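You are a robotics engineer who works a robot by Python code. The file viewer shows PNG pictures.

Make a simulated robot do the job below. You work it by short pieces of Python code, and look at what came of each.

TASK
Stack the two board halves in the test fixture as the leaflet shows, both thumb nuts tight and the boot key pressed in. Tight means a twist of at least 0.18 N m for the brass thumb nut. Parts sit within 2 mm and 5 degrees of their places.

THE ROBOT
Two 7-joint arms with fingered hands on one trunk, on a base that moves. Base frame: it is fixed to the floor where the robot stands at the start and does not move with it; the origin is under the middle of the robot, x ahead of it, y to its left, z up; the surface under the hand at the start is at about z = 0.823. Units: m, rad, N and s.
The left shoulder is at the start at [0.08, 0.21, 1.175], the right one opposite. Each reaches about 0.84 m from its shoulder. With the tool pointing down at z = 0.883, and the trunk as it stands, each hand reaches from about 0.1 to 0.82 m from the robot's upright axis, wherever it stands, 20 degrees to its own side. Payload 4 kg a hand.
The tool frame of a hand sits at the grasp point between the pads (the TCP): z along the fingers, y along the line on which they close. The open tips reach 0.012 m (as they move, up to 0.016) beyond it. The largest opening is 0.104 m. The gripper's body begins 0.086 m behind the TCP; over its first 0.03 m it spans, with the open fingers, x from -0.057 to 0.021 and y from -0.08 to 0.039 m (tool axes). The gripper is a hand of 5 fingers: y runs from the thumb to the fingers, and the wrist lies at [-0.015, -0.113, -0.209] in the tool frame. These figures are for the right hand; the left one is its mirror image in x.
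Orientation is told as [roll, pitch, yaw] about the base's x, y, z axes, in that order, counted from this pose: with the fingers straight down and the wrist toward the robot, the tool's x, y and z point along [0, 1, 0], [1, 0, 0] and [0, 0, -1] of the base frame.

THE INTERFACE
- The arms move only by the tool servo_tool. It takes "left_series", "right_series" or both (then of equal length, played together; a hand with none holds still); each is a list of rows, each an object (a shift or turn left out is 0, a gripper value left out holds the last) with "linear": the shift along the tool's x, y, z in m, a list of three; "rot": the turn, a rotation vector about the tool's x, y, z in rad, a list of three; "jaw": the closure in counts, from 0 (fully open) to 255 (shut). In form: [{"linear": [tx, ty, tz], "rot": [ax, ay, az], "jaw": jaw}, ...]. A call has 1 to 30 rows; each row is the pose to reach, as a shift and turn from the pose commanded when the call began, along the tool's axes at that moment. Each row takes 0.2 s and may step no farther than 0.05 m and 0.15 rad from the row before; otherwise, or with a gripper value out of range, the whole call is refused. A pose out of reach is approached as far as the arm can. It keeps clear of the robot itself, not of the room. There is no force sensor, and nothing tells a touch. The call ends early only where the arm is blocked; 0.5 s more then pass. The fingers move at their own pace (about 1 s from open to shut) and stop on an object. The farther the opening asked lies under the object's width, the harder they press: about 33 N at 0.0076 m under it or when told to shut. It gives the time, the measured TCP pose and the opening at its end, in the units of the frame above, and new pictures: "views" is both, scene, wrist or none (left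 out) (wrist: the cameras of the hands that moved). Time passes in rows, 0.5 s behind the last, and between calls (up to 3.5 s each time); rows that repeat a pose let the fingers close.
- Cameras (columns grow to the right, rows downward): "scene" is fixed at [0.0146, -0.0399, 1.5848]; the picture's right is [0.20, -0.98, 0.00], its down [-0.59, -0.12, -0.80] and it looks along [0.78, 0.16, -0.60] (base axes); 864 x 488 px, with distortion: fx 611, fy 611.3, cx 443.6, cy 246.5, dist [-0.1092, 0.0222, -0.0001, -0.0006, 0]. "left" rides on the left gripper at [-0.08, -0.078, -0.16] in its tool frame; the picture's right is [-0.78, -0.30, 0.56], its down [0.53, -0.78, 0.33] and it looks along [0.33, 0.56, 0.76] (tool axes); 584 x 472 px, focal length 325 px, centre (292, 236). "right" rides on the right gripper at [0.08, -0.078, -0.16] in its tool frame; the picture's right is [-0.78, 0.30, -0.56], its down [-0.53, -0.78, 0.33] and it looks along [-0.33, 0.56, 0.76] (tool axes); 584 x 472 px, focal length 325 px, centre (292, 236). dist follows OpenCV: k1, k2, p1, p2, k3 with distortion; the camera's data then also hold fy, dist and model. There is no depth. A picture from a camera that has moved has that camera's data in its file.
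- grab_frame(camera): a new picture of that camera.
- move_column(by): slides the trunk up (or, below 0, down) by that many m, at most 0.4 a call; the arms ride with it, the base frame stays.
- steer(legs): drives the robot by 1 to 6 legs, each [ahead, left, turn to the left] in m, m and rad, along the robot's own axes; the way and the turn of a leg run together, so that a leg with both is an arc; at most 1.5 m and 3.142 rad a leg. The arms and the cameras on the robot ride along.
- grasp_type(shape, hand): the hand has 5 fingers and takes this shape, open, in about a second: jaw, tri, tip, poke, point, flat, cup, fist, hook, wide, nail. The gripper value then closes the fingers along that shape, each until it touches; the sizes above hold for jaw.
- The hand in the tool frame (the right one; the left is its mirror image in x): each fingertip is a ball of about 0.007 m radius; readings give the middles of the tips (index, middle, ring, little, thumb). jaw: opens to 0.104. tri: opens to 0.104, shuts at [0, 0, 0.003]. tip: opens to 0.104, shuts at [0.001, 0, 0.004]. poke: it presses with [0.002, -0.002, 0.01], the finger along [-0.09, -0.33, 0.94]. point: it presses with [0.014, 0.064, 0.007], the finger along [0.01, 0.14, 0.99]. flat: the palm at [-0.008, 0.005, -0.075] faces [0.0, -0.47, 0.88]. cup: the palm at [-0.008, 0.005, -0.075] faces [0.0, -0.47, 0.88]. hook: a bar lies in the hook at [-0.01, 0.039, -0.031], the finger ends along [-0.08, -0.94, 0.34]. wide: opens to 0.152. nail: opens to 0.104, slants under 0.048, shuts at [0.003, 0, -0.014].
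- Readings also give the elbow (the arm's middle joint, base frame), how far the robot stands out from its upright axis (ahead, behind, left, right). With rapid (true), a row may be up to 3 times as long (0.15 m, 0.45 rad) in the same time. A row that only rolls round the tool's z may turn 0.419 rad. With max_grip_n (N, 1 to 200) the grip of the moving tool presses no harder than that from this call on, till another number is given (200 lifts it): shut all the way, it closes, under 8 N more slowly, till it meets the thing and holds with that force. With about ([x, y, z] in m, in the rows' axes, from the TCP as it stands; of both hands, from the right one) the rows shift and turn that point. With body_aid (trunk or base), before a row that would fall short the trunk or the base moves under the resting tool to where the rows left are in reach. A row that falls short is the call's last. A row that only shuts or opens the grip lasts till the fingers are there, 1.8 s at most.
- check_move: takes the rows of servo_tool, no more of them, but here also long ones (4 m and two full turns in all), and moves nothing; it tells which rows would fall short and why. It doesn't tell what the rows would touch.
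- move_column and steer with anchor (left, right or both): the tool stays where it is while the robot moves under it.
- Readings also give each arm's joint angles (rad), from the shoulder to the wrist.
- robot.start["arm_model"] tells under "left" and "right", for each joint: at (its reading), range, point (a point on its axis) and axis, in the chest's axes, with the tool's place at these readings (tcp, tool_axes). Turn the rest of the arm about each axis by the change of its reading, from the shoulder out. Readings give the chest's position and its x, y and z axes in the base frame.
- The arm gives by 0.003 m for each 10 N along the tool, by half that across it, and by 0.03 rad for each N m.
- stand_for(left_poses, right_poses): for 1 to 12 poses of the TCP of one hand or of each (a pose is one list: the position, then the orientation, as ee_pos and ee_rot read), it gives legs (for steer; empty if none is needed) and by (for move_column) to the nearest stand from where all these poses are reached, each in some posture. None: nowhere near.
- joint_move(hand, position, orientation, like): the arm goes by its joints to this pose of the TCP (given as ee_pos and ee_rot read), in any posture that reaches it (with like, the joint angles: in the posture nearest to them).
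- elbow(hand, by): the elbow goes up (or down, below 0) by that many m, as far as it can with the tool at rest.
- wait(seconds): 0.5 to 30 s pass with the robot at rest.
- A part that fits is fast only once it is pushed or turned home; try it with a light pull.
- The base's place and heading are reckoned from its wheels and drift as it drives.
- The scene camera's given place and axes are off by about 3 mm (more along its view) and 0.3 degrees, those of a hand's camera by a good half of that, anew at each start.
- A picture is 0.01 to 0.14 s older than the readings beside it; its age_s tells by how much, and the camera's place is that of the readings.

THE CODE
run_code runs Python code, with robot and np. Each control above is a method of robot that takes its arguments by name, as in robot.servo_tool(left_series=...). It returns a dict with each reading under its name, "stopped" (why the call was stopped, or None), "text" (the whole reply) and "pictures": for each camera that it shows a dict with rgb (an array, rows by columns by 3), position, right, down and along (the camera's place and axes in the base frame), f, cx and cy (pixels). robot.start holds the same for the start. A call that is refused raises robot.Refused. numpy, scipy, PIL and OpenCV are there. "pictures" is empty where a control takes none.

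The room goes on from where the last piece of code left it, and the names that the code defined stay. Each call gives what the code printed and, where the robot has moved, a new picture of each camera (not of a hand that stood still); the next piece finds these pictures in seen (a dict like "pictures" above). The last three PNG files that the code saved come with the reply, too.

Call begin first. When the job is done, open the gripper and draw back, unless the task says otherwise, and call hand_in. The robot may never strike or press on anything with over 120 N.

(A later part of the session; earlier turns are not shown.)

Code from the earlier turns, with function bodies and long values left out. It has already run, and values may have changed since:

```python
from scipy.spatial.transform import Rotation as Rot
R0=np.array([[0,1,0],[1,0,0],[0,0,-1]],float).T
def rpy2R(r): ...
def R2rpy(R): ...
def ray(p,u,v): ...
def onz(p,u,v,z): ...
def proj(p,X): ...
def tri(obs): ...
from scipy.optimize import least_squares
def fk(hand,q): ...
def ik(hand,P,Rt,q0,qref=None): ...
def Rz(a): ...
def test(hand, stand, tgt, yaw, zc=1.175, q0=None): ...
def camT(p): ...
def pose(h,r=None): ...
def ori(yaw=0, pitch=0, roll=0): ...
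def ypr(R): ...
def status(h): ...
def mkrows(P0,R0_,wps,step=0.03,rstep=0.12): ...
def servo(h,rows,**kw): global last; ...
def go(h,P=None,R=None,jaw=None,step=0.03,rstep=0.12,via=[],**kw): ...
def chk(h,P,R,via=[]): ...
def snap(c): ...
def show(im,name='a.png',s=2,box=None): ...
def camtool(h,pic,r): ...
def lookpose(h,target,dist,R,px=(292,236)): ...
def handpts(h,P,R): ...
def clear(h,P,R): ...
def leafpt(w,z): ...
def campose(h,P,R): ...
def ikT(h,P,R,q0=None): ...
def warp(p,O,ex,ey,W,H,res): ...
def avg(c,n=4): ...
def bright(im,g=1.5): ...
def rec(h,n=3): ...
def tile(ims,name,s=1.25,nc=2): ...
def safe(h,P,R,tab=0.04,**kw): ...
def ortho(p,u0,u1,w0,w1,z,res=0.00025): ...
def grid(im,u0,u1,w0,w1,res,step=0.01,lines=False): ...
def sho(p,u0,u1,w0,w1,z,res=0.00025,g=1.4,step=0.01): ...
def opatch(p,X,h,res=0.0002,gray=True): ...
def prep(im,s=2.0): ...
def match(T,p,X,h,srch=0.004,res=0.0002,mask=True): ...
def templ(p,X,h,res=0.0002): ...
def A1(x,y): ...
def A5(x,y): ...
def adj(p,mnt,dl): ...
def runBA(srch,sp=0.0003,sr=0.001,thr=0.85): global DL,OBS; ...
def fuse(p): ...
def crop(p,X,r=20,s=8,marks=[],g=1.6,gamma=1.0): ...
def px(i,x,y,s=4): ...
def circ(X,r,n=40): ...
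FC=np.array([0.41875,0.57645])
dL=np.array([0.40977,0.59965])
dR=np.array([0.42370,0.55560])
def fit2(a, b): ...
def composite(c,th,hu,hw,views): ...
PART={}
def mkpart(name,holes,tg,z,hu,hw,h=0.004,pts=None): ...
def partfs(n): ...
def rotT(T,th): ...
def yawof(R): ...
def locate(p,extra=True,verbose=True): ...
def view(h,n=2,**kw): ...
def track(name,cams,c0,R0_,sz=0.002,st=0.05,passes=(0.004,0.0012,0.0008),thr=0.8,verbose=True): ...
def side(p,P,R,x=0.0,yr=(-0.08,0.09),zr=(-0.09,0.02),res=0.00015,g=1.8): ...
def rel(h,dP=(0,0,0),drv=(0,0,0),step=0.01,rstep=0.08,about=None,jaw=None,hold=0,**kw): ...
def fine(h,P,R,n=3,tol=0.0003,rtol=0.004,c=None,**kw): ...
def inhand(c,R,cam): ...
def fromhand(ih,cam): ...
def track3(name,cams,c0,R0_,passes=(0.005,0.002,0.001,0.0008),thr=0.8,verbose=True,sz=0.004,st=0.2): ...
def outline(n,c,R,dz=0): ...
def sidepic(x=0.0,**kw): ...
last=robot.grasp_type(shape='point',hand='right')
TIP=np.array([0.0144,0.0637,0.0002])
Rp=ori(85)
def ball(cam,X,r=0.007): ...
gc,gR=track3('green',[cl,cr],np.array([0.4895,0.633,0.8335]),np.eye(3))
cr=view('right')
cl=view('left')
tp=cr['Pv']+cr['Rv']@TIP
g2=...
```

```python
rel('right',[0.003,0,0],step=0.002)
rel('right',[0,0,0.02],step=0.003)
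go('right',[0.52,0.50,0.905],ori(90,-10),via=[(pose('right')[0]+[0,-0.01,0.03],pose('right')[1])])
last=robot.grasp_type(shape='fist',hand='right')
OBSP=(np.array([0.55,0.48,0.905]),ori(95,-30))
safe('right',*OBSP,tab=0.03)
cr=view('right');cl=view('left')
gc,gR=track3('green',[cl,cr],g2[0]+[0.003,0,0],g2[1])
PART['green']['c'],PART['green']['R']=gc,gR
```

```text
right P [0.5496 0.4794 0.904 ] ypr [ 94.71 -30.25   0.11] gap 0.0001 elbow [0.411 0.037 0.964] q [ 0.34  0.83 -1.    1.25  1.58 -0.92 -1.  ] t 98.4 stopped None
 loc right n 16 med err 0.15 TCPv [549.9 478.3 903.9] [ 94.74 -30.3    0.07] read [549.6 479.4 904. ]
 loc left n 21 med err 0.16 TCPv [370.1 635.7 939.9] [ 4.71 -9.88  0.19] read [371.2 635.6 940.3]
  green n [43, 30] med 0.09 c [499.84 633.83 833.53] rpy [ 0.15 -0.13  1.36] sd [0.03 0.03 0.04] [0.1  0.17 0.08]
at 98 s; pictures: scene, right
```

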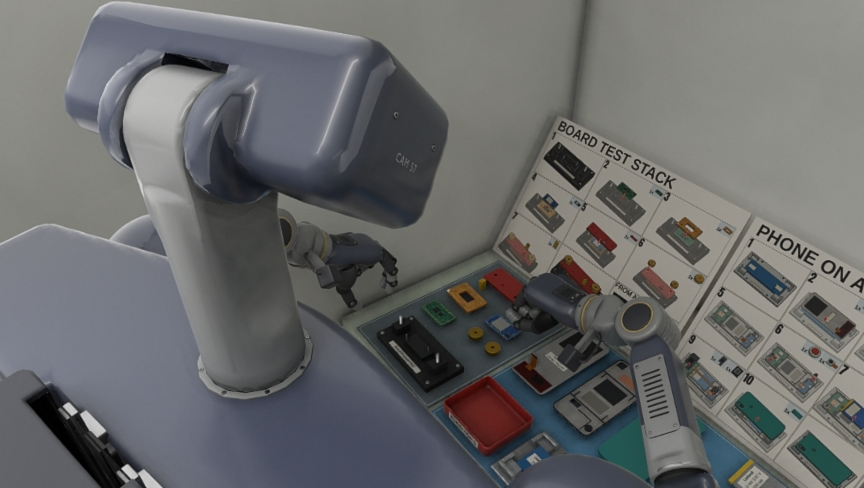

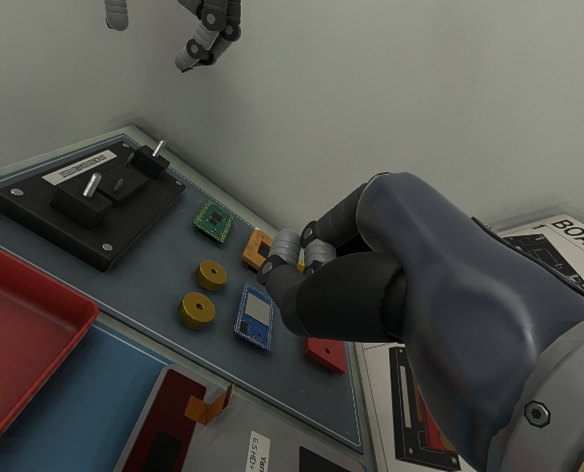

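```python
onmat=['orange','blue','red']
Rg=ori(1.3,-1.0)
safe('left',[gc[0],gc[1],0.89],Rg)
servo('left',[{'jaw':152}]*2,max_grip_n=3)
cl=fine('left',[gc[0],gc[1],0.85],Rg,n=1)
cl=fine('left',[gc[0],gc[1],0.8385],Rg,n=1,c=cl,step=0.004)
cl=fine('left',[gc[0],gc[1],0.8366],Rg,n=2,c=cl,step=0.004)
def tipsW(cam,h='left'): return (np.array(last[h+'_fingertips'])[[0,1,4]]@cam['Rv'].T+cam['Pv'])*1000
def look2(name,c,R,fn=None,**kw):
    global cl,cr
    cl=view('left');cr=view('right',verbose=False);c,R=track3(name,[cl,cr],c,R,**kw)
    print('  gap',last['left_finger_gap'],'tips',np.round(tipsW(cl),1).tolist(),'t',last['t'])
    if fn:
        a=side(cr,cl['Pv'],cl['Rv'],-0.004,yr=(-0.055,0.055),zr=(-0.035,0.035))
        tile([a,crop(cl,c,60,4,[outline(name,c,R)],gamma=.8)],fn,1)
    return c,R
gc,gR=look2('green',gc,gR,'a.png')
servo('left',[{'jaw':162}]*2)
gc,gR=look2('green',gc,gR,'b.png')
```

```text
left P [0.5013 0.6356 0.8914] ypr [ 1.26 -0.92 -0.  ] gap 0.0425 elbow [0.144 0.603 0.918] q [ 0.72  0.61 -0.65  1.7   0.55 -1.5  -0.16] t 99.9 stopped None
 loc left n 19 med err 0.14 TCPv [498.2 632.1 849. ] [ 1.36 -1.08  0.01] read [498.4 633.  848.3]
 loc left n 18 med err 0.14 TCPv [499.5 633.2 838.9] [ 1.42 -1.11 -0.01] read [499.1 632.9 839.1]
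 loc left n 18 med err 0.15 TCPv [499.3 634.1 836.5] [ 1.42 -0.62  0.23] read [499.6 634.5 836.2]
 loc left n 18 med err 0.13 TCPv [499.6 633.7 836.8] [ 0.89 -1.01  0.01] read [499.9 634.3 836.7]
 loc left n 18 med err 0.14 TCPv [499.6 633.7 836.8] [ 0.89 -1.01  0.01] read [499.9 634.3 836.7]
  green n [41, 27] med 0.05 c [499.91 633.67 833.58] rpy [0.07 0.1  1.23] sd [0.02 0.03 0.04] [0.09 0.14 0.06]
  gap 0.0425 tips [[528.3, 625.5, 833.7], [529.0, 643.4, 832.9], [470.8, 632.3, 833.2]] t 103.8
 loc left n 18 med err 0.16 TCPv [499.7 633.8 836.7] [ 0.92 -1.02 -0.1 ] read [499.9 634.3 836.6]
  green n [41, 28] med 0.06 c [500.53 633.52 833.47] rpy [-0.07  0.03  0.15] sd [0.02 0.03 0.04] [0.09 0.13 0.06]
  gap 0.0388 tips [[526.0, 625.5, 832.8], [525.3, 643.4, 833.2], [472.3, 633.5, 834.2]] t 104.9
at 105 s; pictures: scene, left, a.png, b.png
```

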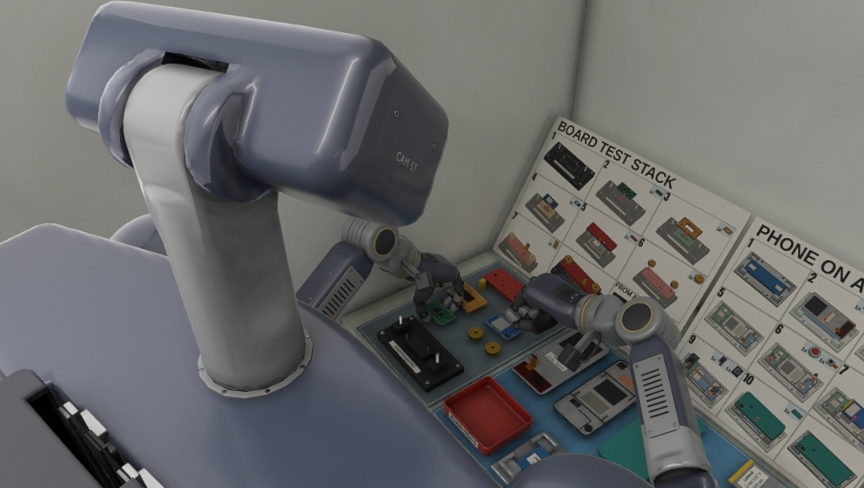

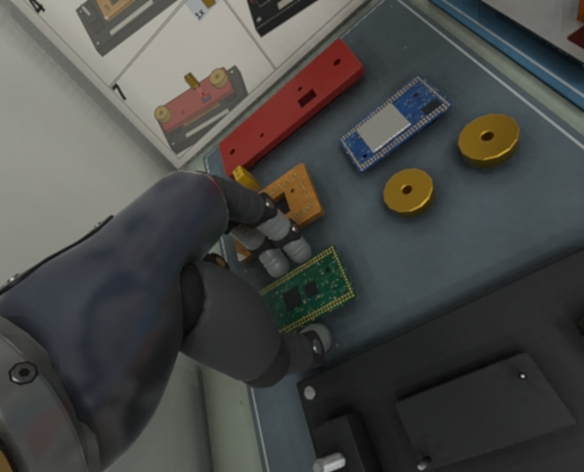

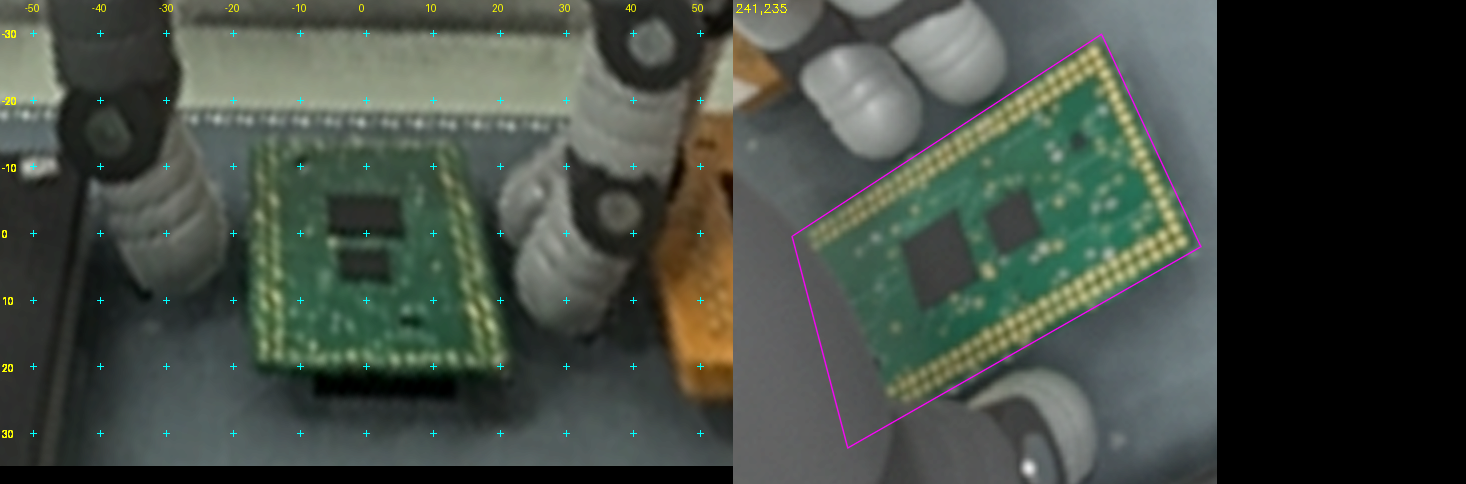

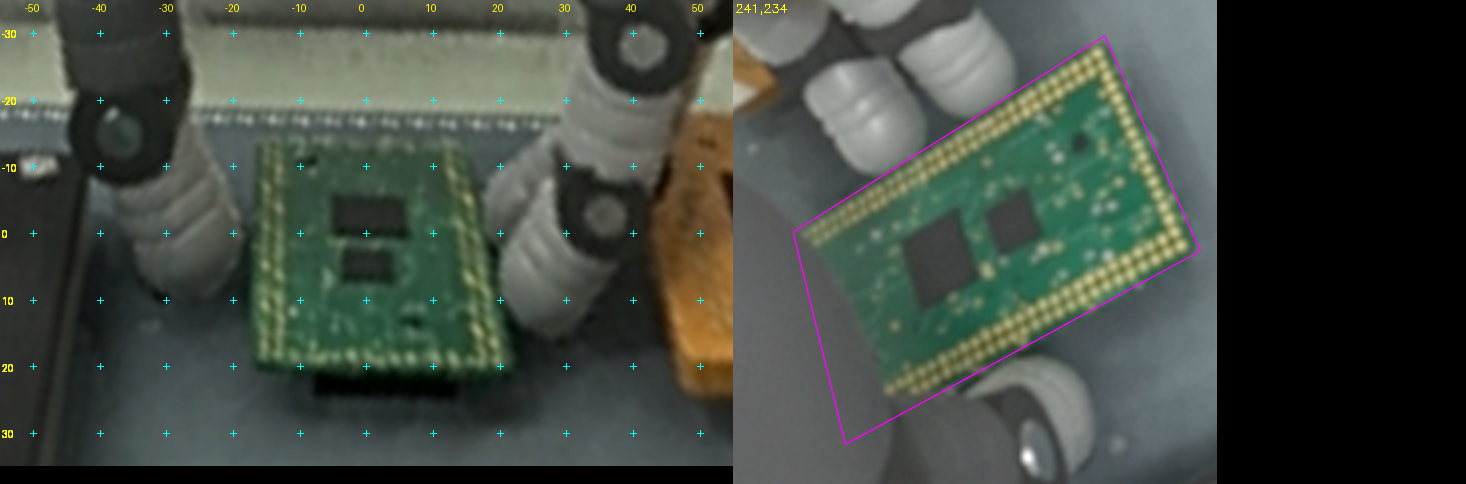

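```python
servo('left',[{'jaw':173}]*2,max_grip_n=3)
gc,gR=look2('green',gc,gR,'a.png')
last=robot.wait(seconds=2)
gc,gR=look2('green',gc,gR)
```

```text
loc left n 18 med err 0.16 TCPv [499.6 633.8 836.7] [ 0.92 -1.01 -0.11] read [499.9 634.3 836.5]
  green n [38, 23] med 0.06 c [499.15 633.52 833.67] rpy [-0.05 -1.26 -0.24] sd [0.03 0.03 0.05] [0.11 0.16 0.06]
  gap 0.035 tips [[523.0, 625.7, 832.8], [523.6, 643.3, 834.1], [474.7, 633.1, 833.2]] t 105.9
 loc left n 18 med err 0.20 TCPv [499.6 633.9 836.7] [ 0.91 -1.   -0.11] read [499.9 634.3 836.5]
  green n [38, 26] med 0.08 c [499.27 633.5  833.64] rpy [-0.08 -0.58 -0.1 ] sd [0.03 0.03 0.05] [0.1  0.15 0.06]
  gap 0.0344 tips [[522.9, 625.7, 832.8], [523.6, 643.3, 834.1], [474.7, 633.2, 833.2]] t 107.9
at 108 s; pictures: scene, left, a.png
```

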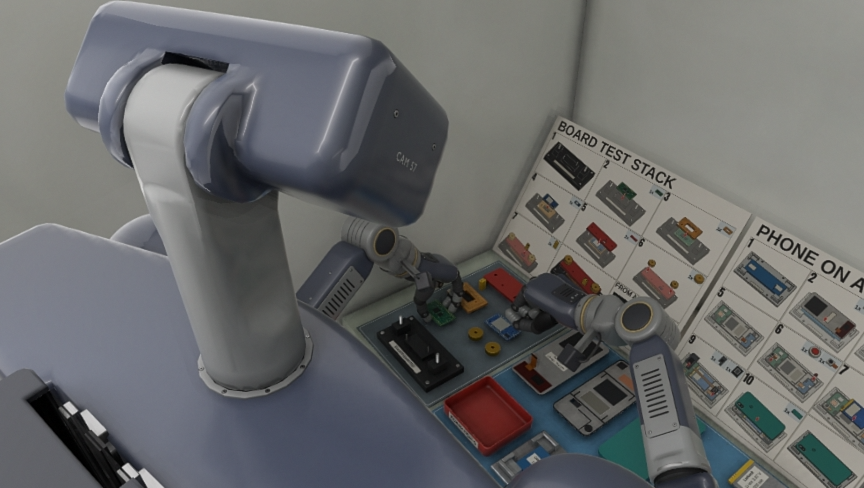

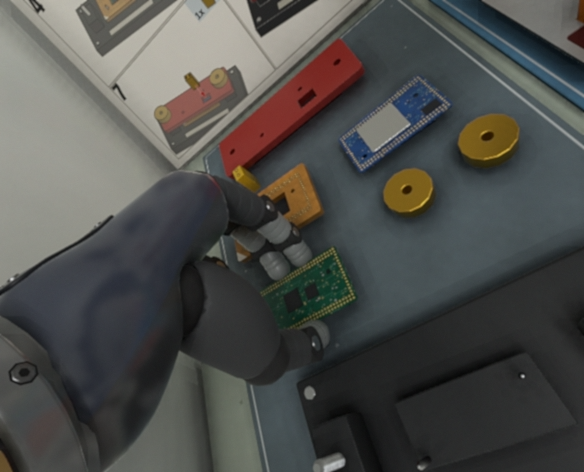

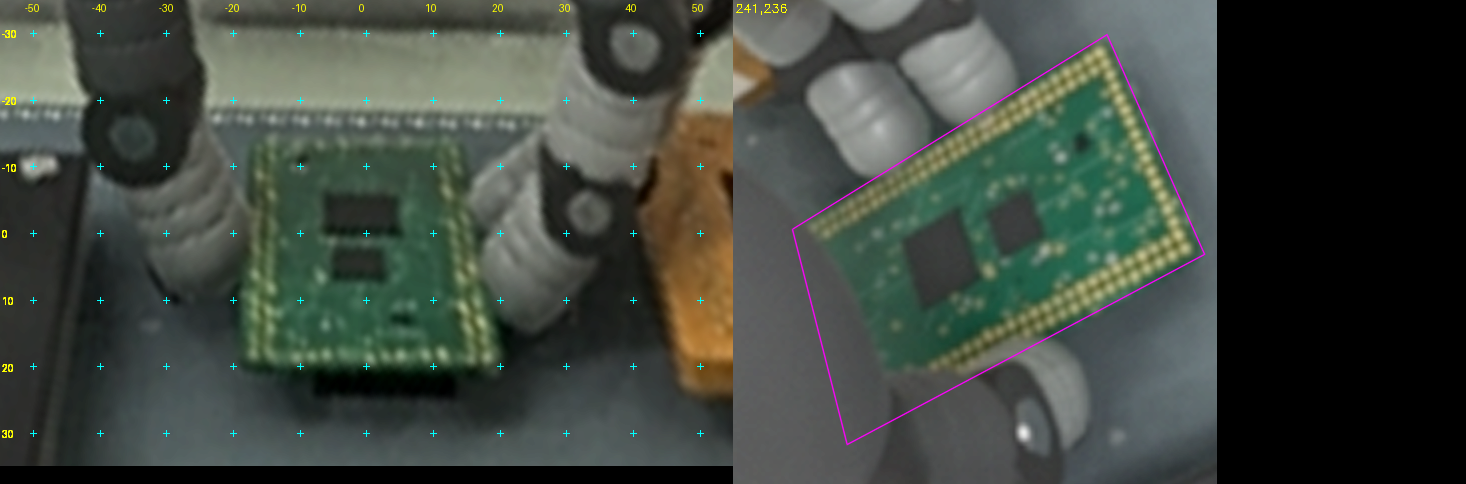

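```python
IH=inhand(gc,gR,cl)
def lookheld(name,fn=None,right=True):
    global cl,cr,IH
    cl=view('left');cams=[cl]
    if right: cr=view('right',verbose=False);cams.append(cr)
    c,R=track3(name,cams,*fromhand(IH,cl),passes=(0.003,0.001,0.0008),sz=0.001,st=0.05);IH=inhand(c,R,cl)
    print('  gap',last['left_finger_gap'],'in hand',np.round(IH[0]*1000,2),np.round(Rot.from_matrix(R0@IH[1]).as_euler('xyz',degrees=True),2),'t',last['t'])
    if fn: tile([crop(k,c,60,5,[outline(name,c,R)],gamma=.8) for k in cams],fn,1)
    return c,R
gc,gR=lookheld('green')
rel('left',[0,0,0.008],step=0.003)
gc,gR=lookheld('green','a.png')
```

```text
loc left n 18 med err 0.19 TCPv [499.6 633.9 836.7] [ 0.91 -1.   -0.11] read [499.9 634.3 836.5]
  green n [39, 24] med 0.08 c [499.31 633.53 833.57] rpy [-0.11 -0.68 -0.12] sd [0.03 0.03 0.05] [0.1  0.15 0.06]
  gap 0.0344 in hand [-0.33 -0.39  3.09] [-0.02  0.32 -1.03] t 107.9
 loc left n 20 med err 0.18 TCPv [500.1 633.6 844.8] [ 0.91 -0.95 -0.12] read [500.6 634.1 845.9]
  green n [39, 28] med 0.06 c [499.78 633.31 841.61] rpy [ 1.11 -1.14 -0.13] sd [0.03 0.03 0.05] [0.11 0.15 0.06]
  gap 0.0344 in hand [-0.32 -0.42  3.23] [ 1.21 -0.19 -1.04] t 108.9
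at 109 s; pictures: scene, left, a.png
```

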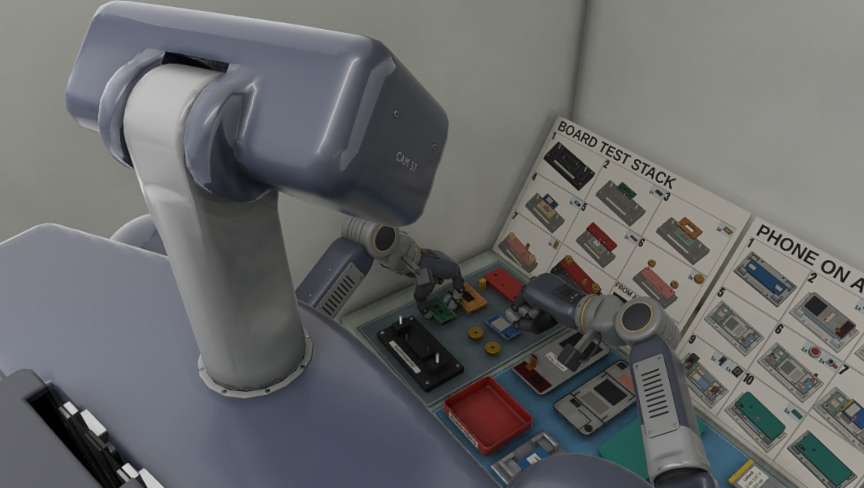

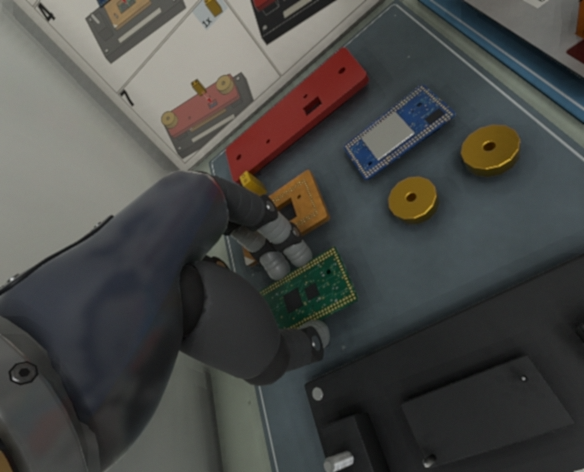

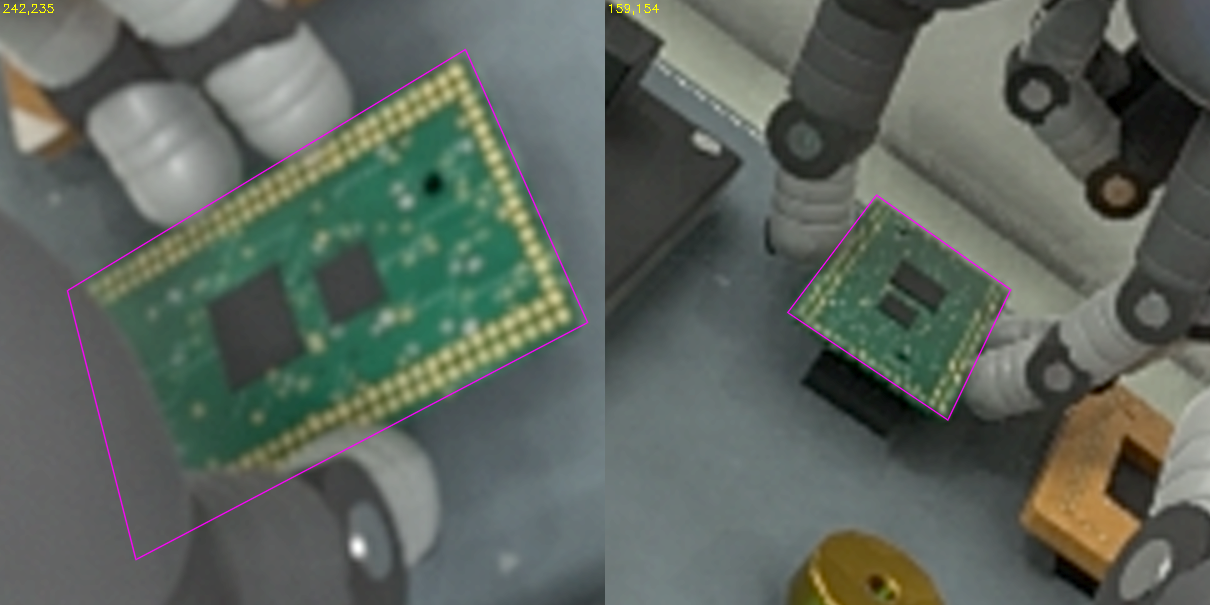

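```python
def movepart(c,R,ct,Rt=np.eye(3),**kw):
    rel('left',np.array(ct)-c,Rot.from_matrix(Rt@R.T).as_rotvec(),about=c,**kw)
def holes(c,R,tg=(dL,dR),dz=-0.0016):
    return [np.round(((c+R@np.r_[t-FC,dz])[:2]-t)*1000,2) for t in tg]
P,R=pose('left')
go('left',[0.419,0.5765,0.878],R,step=0.012,via=[([P[0],P[1],0.875],R),([0.48,0.58,0.882],R)]);status('left')
gc,gR=lookheld('green')
movepart(gc,gR,np.r_[FC,0.8635],step=0.004)
gc,gR=lookheld('green','a.png');print(holes(gc,gR))
```

```text
left P [0.4196 0.5747 0.8765] ypr [ 0.98 -1.09 -0.06] gap 0.0333 elbow [0.09  0.524 0.883] q [ 0.85  0.26 -0.72  2.06  0.4  -1.6  -0.23] t 112.0 stopped None
 loc left n 20 med err 0.14 TCPv [419.5 574.3 876.4] [ 0.89 -1.09 -0.01] read [419.6 574.7 876.5]
  green n [1, 0] med 0.00 c [419.75 573.28 873.15] rpy [ 1.21 -1.27 -0.67] sd [2.02 1.56 0.99] [2.83 2.85 5.14]
  gap 0.0333 in hand [-1.06  0.2   3.25] [ 1.19 -0.18 -1.56] t 112.0
 loc left n 20 med err 0.14 TCPv [417.7 578.6 867.5] [ 1.87  0.09 -1.39] read [417.7 578.3 868. ]
  green n [0, 0] med 0.00 c [417.94 577.48 864.24] rpy [-0.2  -0.12  0.31] sd [5. 5. 1.] [2.86 2.86 5.73]
  gap 0.0333 in hand [-1.06  0.2   3.25] [ 1.19 -0.18 -1.56] t 113.1
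[array([-0.93,  0.97]), array([-0.69,  1.05])]
at 113 s; pictures: scene, left, a.png
```

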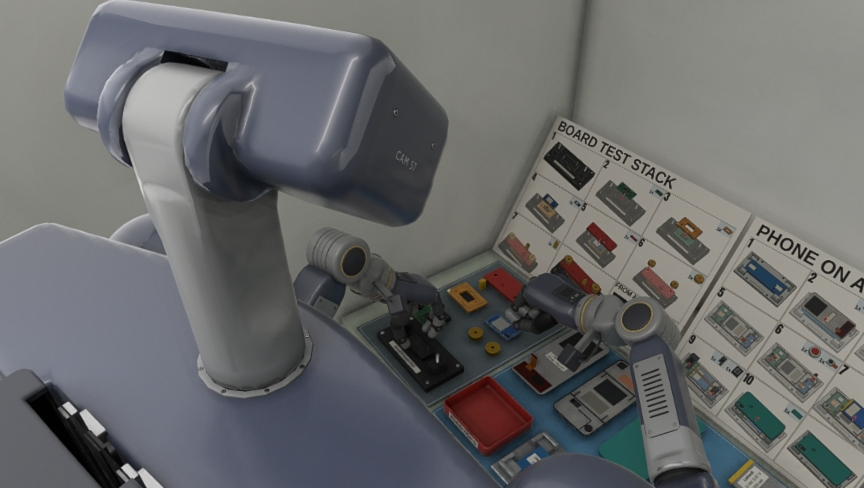

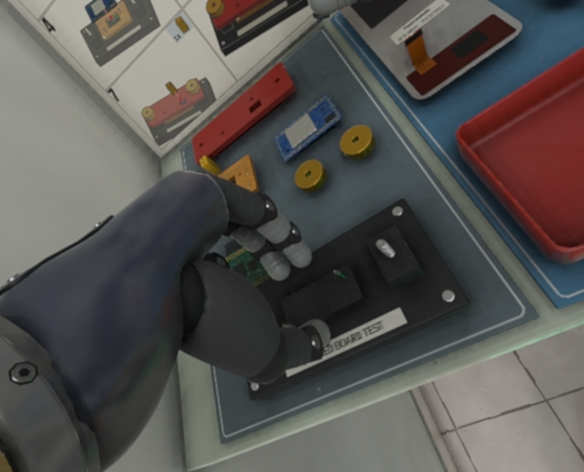

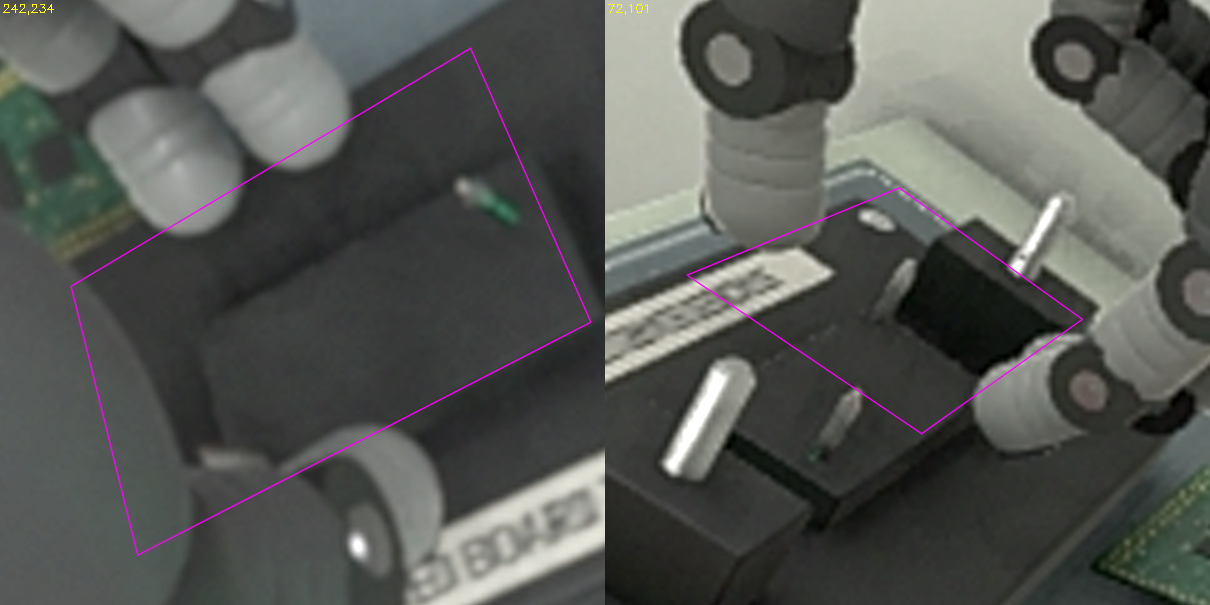

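```python
safe('left',[0.46,0.625,0.895],ori(5),via=[([0.42,0.58,0.895],ori(2))])
cl=view('left');cr=view('right')
for c0,a in [([0.4998,0.6335,0.8335],0),([0.487,0.633,0.8316],-24),([0.495,0.63,0.8335],0)]:
    g2=track3('green',[cl,cr],np.array(c0),Rot.from_euler('y',a,degrees=True).as_matrix())
tile([crop(k,np.array([.495,.63,.83]),60,5,gamma=.8) for k in (cl,cr)],'a.png',1)
```

```text
left P [0.4632 0.6259 0.8937] ypr [ 4.7   0.4  -0.06] gap 0.0333 elbow [0.128 0.587 0.908] q [ 0.78  0.52 -0.67  1.85  0.49 -1.6  -0.11] t 114.4 stopped None
 loc left n 21 med err 0.12 TCPv [462.8 625.8 894.1] [ 4.73  0.46 -0.06] read [463.2 625.9 893.7]
 loc right n 15 med err 0.12 TCPv [550.  478.7 903.9] [ 94.74 -30.05   0.02] read [550.  479.4 903.9]
  green n [0, 1] med 0.00 c [504.27 633.73 834.26] rpy [ 0.93 -0.67 -0.86] sd [0.98 4.32 2.62] [10.83 11.07  5.62]
  green n [2, 0] med 0.00 c [487.93 635.36 832.22] rpy [ -1.01 -23.47  -0.93] sd [1.45 1.41 3.55] [ 2.42 11.37  0.86]
  green n [1, 0] med 0.00 c [493.55 634.22 833.93] rpy [-1.96  0.39 -1.61] sd [3.05 2.04 3.78] [10.21 11.36  5.1 ]
at 114 s; pictures: scene, left, a.png
```

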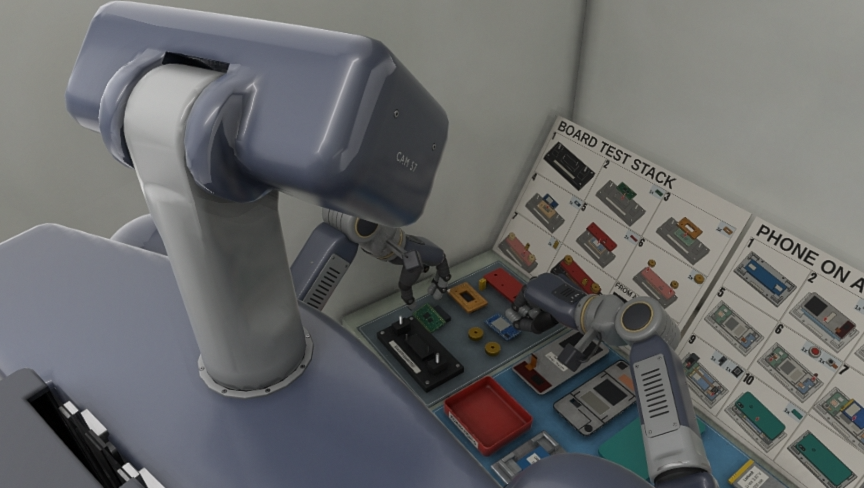

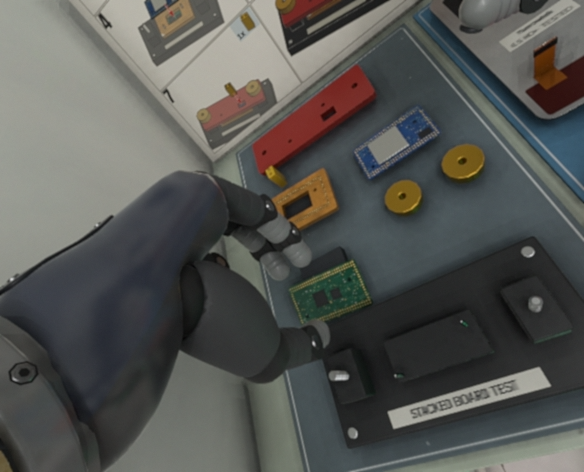

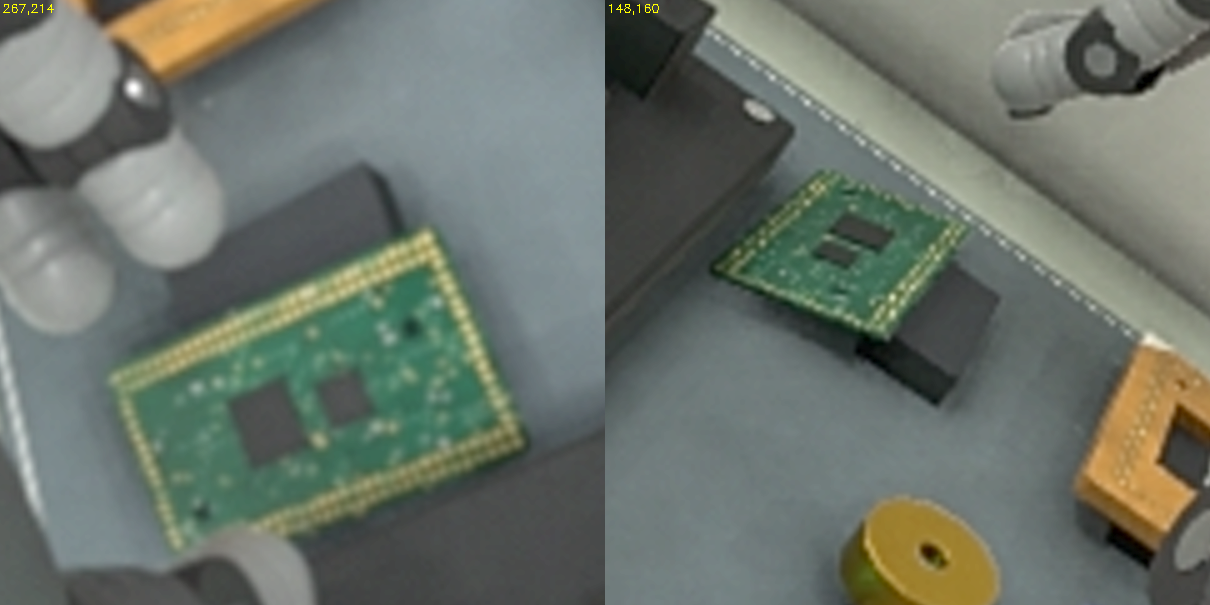

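```python
def coarse(name,cam,uvs):
    """pose from 4 clicked corners: far-left, far-right, near-right, near-left"""
    q=PART[name];X=np.array([[q['hu'],q['hw'],0],[q['hu'],-q['hw'],0],[-q['hu'],-q['hw'],0],[-q['hu'],q['hw'],0]])
    def f(x): return np.concatenate([(proj(c,X[i]@Rot.from_rotvec(x[3:]).as_matrix().T+x[:3])[0]-uv) for c,i,uv in uvs])
    r=least_squares(f,np.r_[cam,0,0,0]);return r.x[:3],Rot.from_rotvec(r.x[3:]).as_matrix()
def cp(x,y,u0,v0,s=5,ox=0): return np.array([u0+(x-ox+.5)/s-.5,v0+(y+.5)/s-.5])
g2=coarse('green',[.48,.63,.83],[(cl,0,cp(106,378,267,214)),(cl,1,cp(434,224,267,214)),(cl,2,cp(530,445,267,214)),(cr,1,cp(887,337,148,160,ox=605)),(cr,2,cp(710,268,148,160,ox=605)),(cr,3,cp(822,170,148,160,ox=605))])
gc,gR=track3('green',[cl,cr],*g2);print(outline('green',gc,gR)*1000)
for a,b in [((364,162),(999,298)),]:
    print(tri([(cl,*cp(*a,267,214)),(cr,*cp(*b,148,160,ox=605))]))
print(onz(cr,*cp(953,375,148,160,ox=605),0.832),onz(cl,*cp(364,162,267,214),0.832),onz(cl,*cp(160,275,267,214),0.832),onz(cr,*cp(999,298,148,160,ox=605),0.832))
```

```text
green n [44, 26] med 0.07 c [479.16 635.42 829.88] rpy [ -0.05 -18.11  -2.68] sd [0.02 0.03 0.05] [0.11 0.23 0.06]
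[[497.7107 665.5846 835.4518]
 [494.7973 603.6531 835.5068]
 [460.6189 605.251  824.3138]
 [463.5323 667.1825 824.2588]
 [497.7107 665.5846 835.4518]]
(array([0.5041, 0.6066, 0.8526]), [array([-3.36, -3.92]), array([-3.96, -0.23])])
[0.51   0.6118 0.832 ] [0.511  0.6118 0.832 ] [0.5104 0.652  0.832 ] [0.511  0.6501 0.832 ]
at 114 s; pictures: none, as the robot has not moved
```

```python
safe('left',[0.37,0.635,0.94],ori(5,-10))
safe('right',[0.515,0.50,0.905],ori(85),tab=0.03)
last=robot.grasp_type(shape='point',hand='right')
def rtip(X,step=0.02,via=[]): go('right',np.array(X)-Rp@TIP,Rp,step=step,via=[(np.array(v)-Rp@TIP,Rp) for v in via])
def rlook():
    global cl,cr,tp
    cr=view('right',verbose=False);cl=view('left',verbose=False);tp=cr['Pv']+cr['Rv']@TIP;print(' tip',np.round(tp*1000,1))
rtip([0.494,0.635,0.855],via=[[0.494,0.625,0.895]])
rlook()
for i in range(2):
    rel('right',np.array([0.4938,0.6345,0.846])-tp,step=0.004);rlook()
rel('right',np.array([0.4938,0.6345,0.8380])-tp,step=0.002);rlook()
g2=track3('green',[cl,cr],np.array([0.4785,0.6354,0.8335]),Rz(np.radians(-2.7)))
tile([crop(k,tp-[0.01,0,0.006],55,5,[ball(k,tp),outline('green',*g2)],gamma=.8) for k in (cl,cr)],'a.png',1)
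```

```text
left P [0.3658 0.6332 0.939 ] ypr [  4.93 -10.54   0.06] gap 0.0333 elbow [0.073 0.526 0.88 ] q [ 1.07  0.27 -0.52  2.23  0.65 -1.7  -0.38] t 115.6 stopped None
right P [0.5154 0.4986 0.9054] ypr [85.14  0.29  0.17] gap 0.0001 elbow [0.47  0.096 1.052] q [ 0.1   1.16 -1.2   1.26  1.16 -1.13 -0.17] t 117.0 stopped None
 tip [496.1 634.1 854.8]
 tip [493.2 635.2 845.9]
 tip [494.1 634.9 846.1]
 tip [493.6 634.6 838.6]
  green n [37, 37] med 0.08 c [478.95 635.75 833.31] rpy [ 0.1   0.09 -2.5 ] sd [0.03 0.04 0.05] [0.08 0.16 0.05]
at 123 s; pictures: scene, right, left, a.png
```

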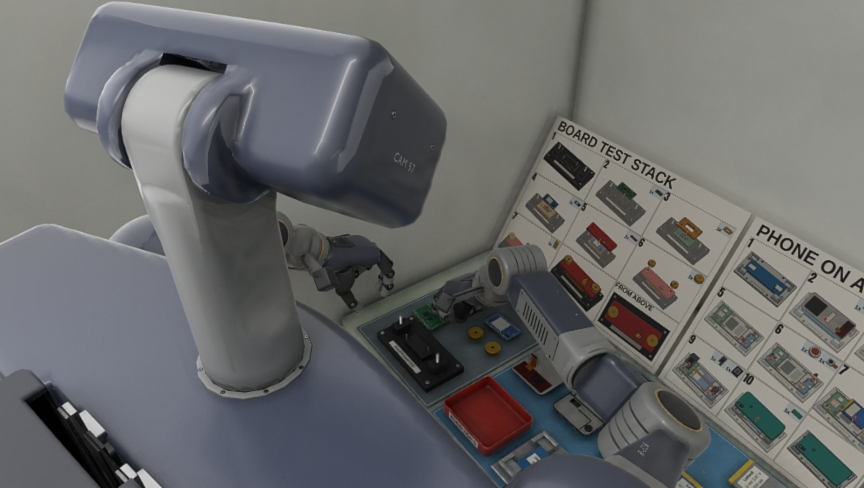

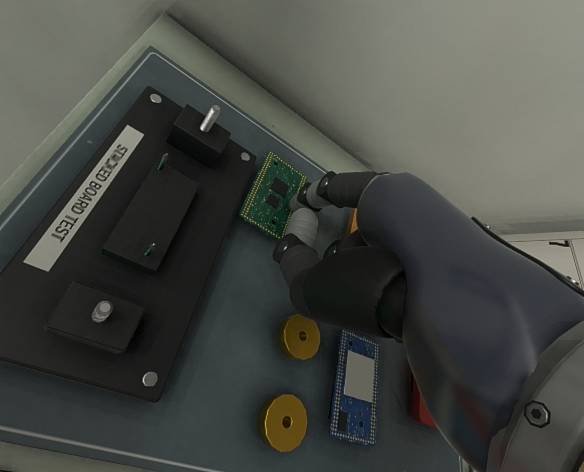

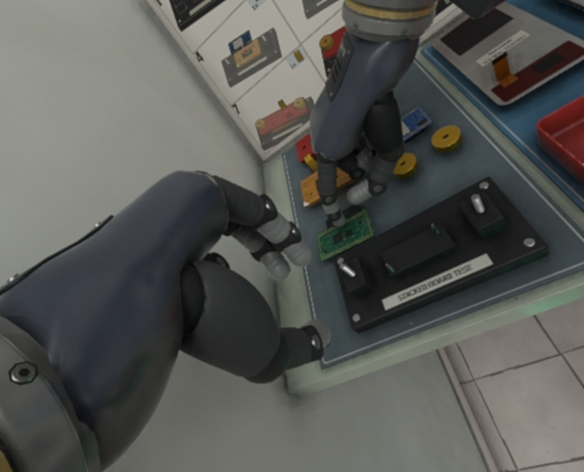

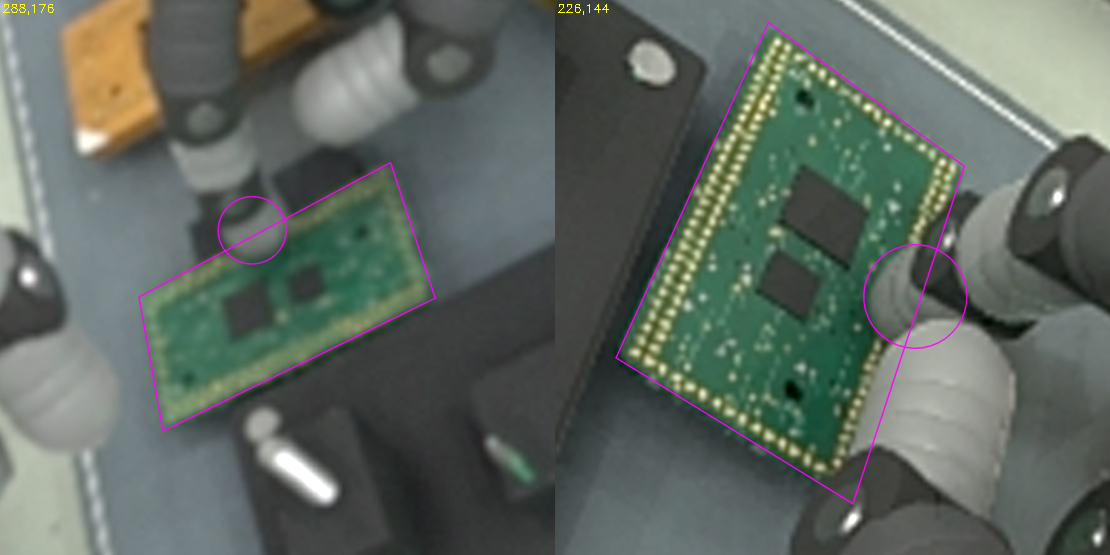

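```python
rel('right',[0,0,-0.0004])
rel('right',[0.007,0,0],step=0.002);rlook()
gc,gR=g2
best=None
for d in (0.002,0.0065):
    g2=track3('green',[cl,cr],gc+[d,0,0],gR)
print(last['right_fingertips'][0])
tile([crop(k,tp-[0.01,0,0.006],55,5,[ball(k,tp),outline('green',*g2)],gamma=.8) for k in (cl,cr)],'a.png',1)
```

```text
tip [499.2 635.4 838.4]
  green n [38, 39] med 0.07 c [484.05 636.95 833.37] rpy [-0.01  0.19 -2.31] sd [0.03 0.04 0.05] [0.08 0.15 0.05]
  green n [38, 39] med 0.07 c [484.05 636.95 833.37] rpy [-0.01  0.19 -2.31] sd [0.03 0.04 0.05] [0.08 0.15 0.05]
[0.0137, 0.0626, 0.0003]
at 125 s; pictures: scene, right, a.png
```

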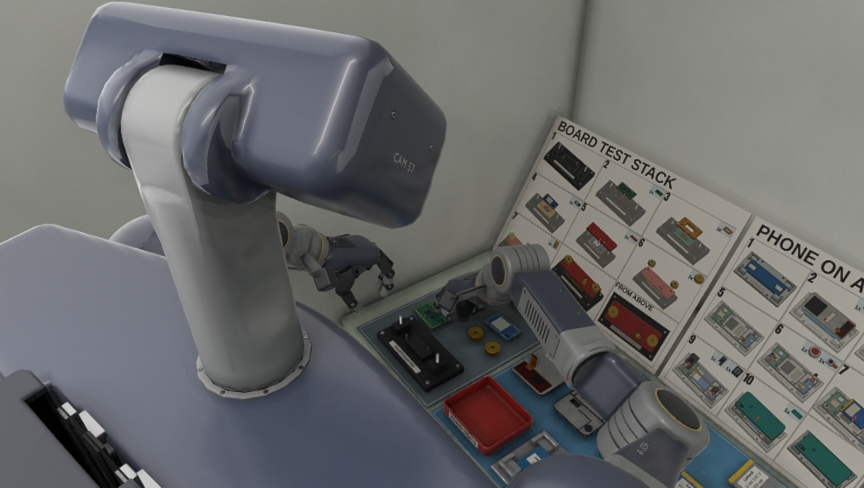

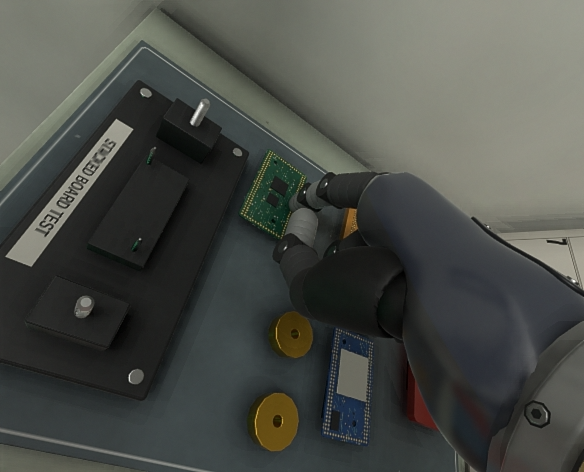

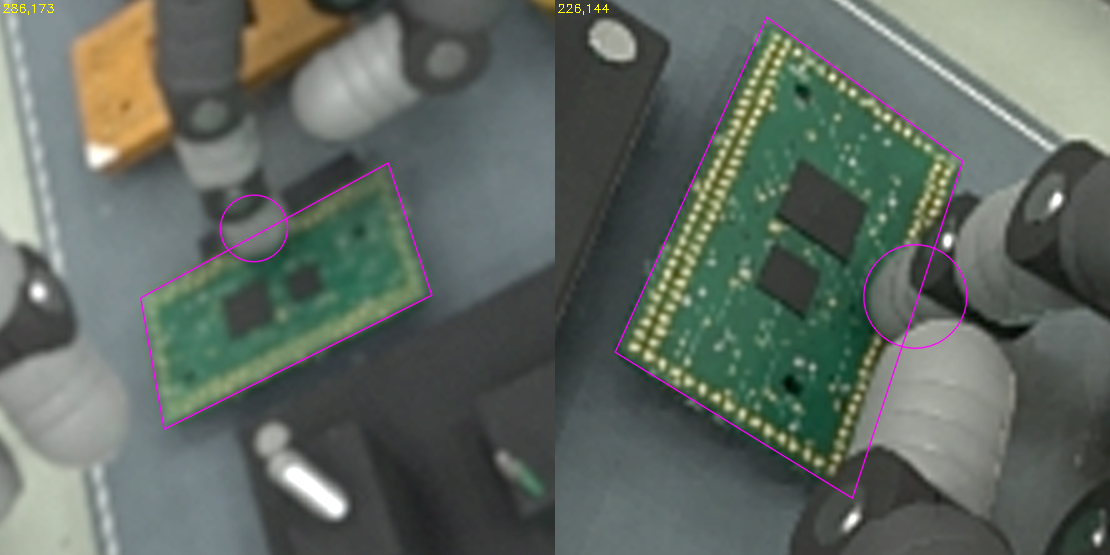

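```python
gc,gR=g2
rel('right',[0.0102,-0.003,0],step=0.002);rlook()
gc,gR=track3('green',[cl,cr],gc+[0.01,-0.003,0],gR)
assert gc[0]>0.4932
rel('right',[0,0,0.006],step=0.002);rlook()
gc,gR=track3('green',[cl,cr],gc,gR)
print(last['right_fingertips'][0])
tile([crop(k,tp-[0.01,0,0.006],55,5,[ball(k,tp),outline('green',gc,gR)],gamma=.8) for k in (cl,cr)],'a.png',1)
```

```text
tip [509.8 632.5 837.8]
  green n [32, 38] med 0.07 c [493.66 632.48 833.42] rpy [ 0.07  0.17 -1.21] sd [0.03 0.04 0.05] [0.08 0.15 0.05]
 tip [510.1 631.9 843.1]
  green n [34, 44] med 0.06 c [495.02 630.72 833.37] rpy [ 0.06  0.03 -1.27] sd [0.03 0.04 0.05] [0.08 0.14 0.05]
[0.014, 0.0613, -0.0003]
at 127 s; pictures: scene, right, a.png
```

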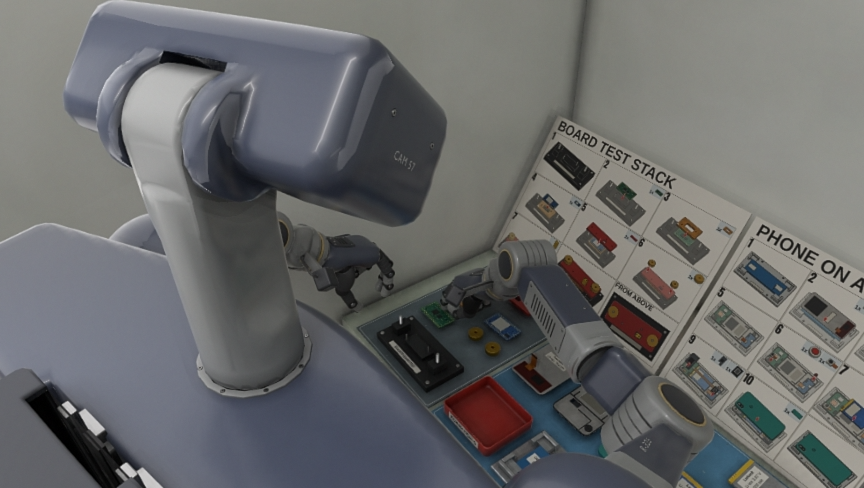

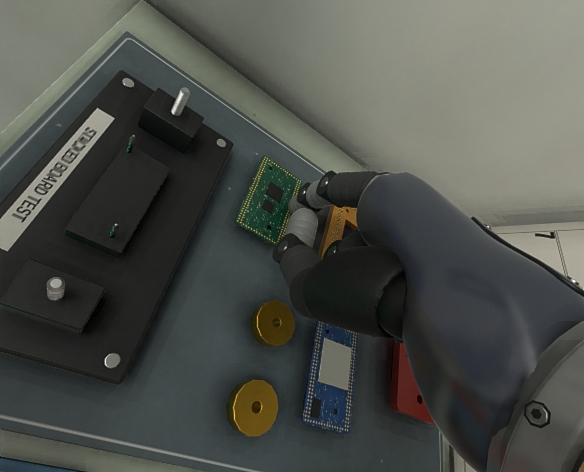

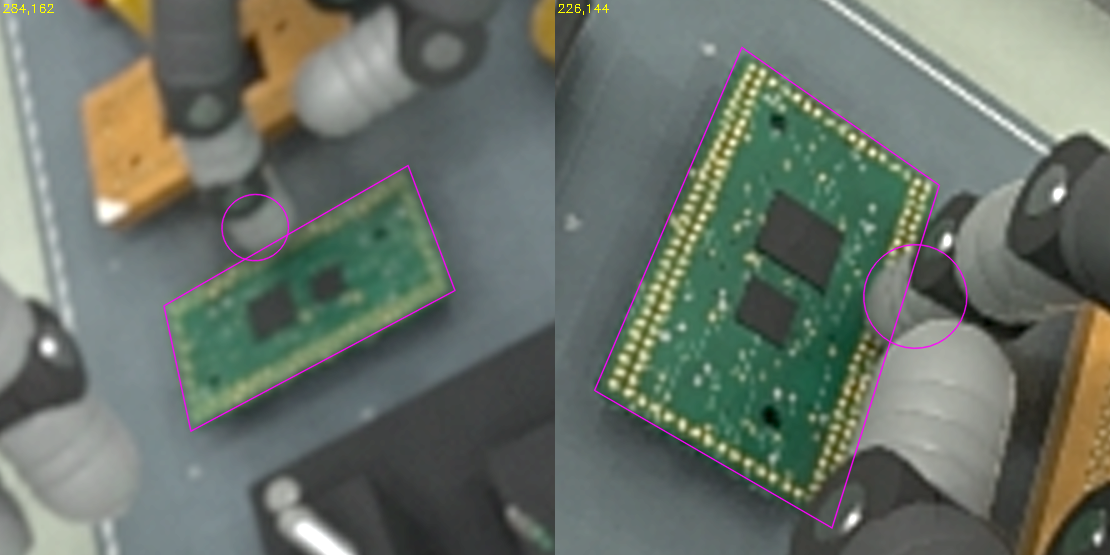

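```python
rel('right',[0.498-tp[0],0.0005,0.0005],step=0.004);rlook()
rel('right',[0,0,0.8380-tp[2]],step=0.002)
rel('right',[0.0062,0,0],step=0.002)
rel('right',[0,0,0.02],step=0.003)
go('right',[0.52,0.50,0.905],ori(90,-10),via=[(pose('right')[0]+[0,-0.01,0.03],pose('right')[1])])
last=robot.grasp_type(shape='fist',hand='right')
safe('right',*OBSP,tab=0.03)
cr=view('right');cl=view('left')
gc,gR=track3('green',[cl,cr],gc+[0.006,0,0],gR)
```

```text
tip [498.6 632.5 843. ]
right P [0.5534 0.4792 0.9043] ypr [ 95.28 -30.48  -0.23] gap 0.0001 elbow [0.41  0.037 0.964] q [ 0.33  0.83 -1.    1.24  1.61 -0.92 -1.02] t 136.7 stopped None
 loc right n 16 med err 0.13 TCPv [552.  478.8 903.8] [ 95.31 -30.51  -0.2 ] read [553.4 479.2 904.3]
 loc left n 22 med err 0.14 TCPv [366.2 634.4 939.2] [  4.95 -10.37   0.06] read [367.  634.1 939.6]
  green n [39, 31] med 0.10 c [501.35 630.19 833.45] rpy [-0.03  0.36 -2.04] sd [0.03 0.03 0.04] [0.1  0.17 0.08]
at 137 s; pictures: scene, right
```

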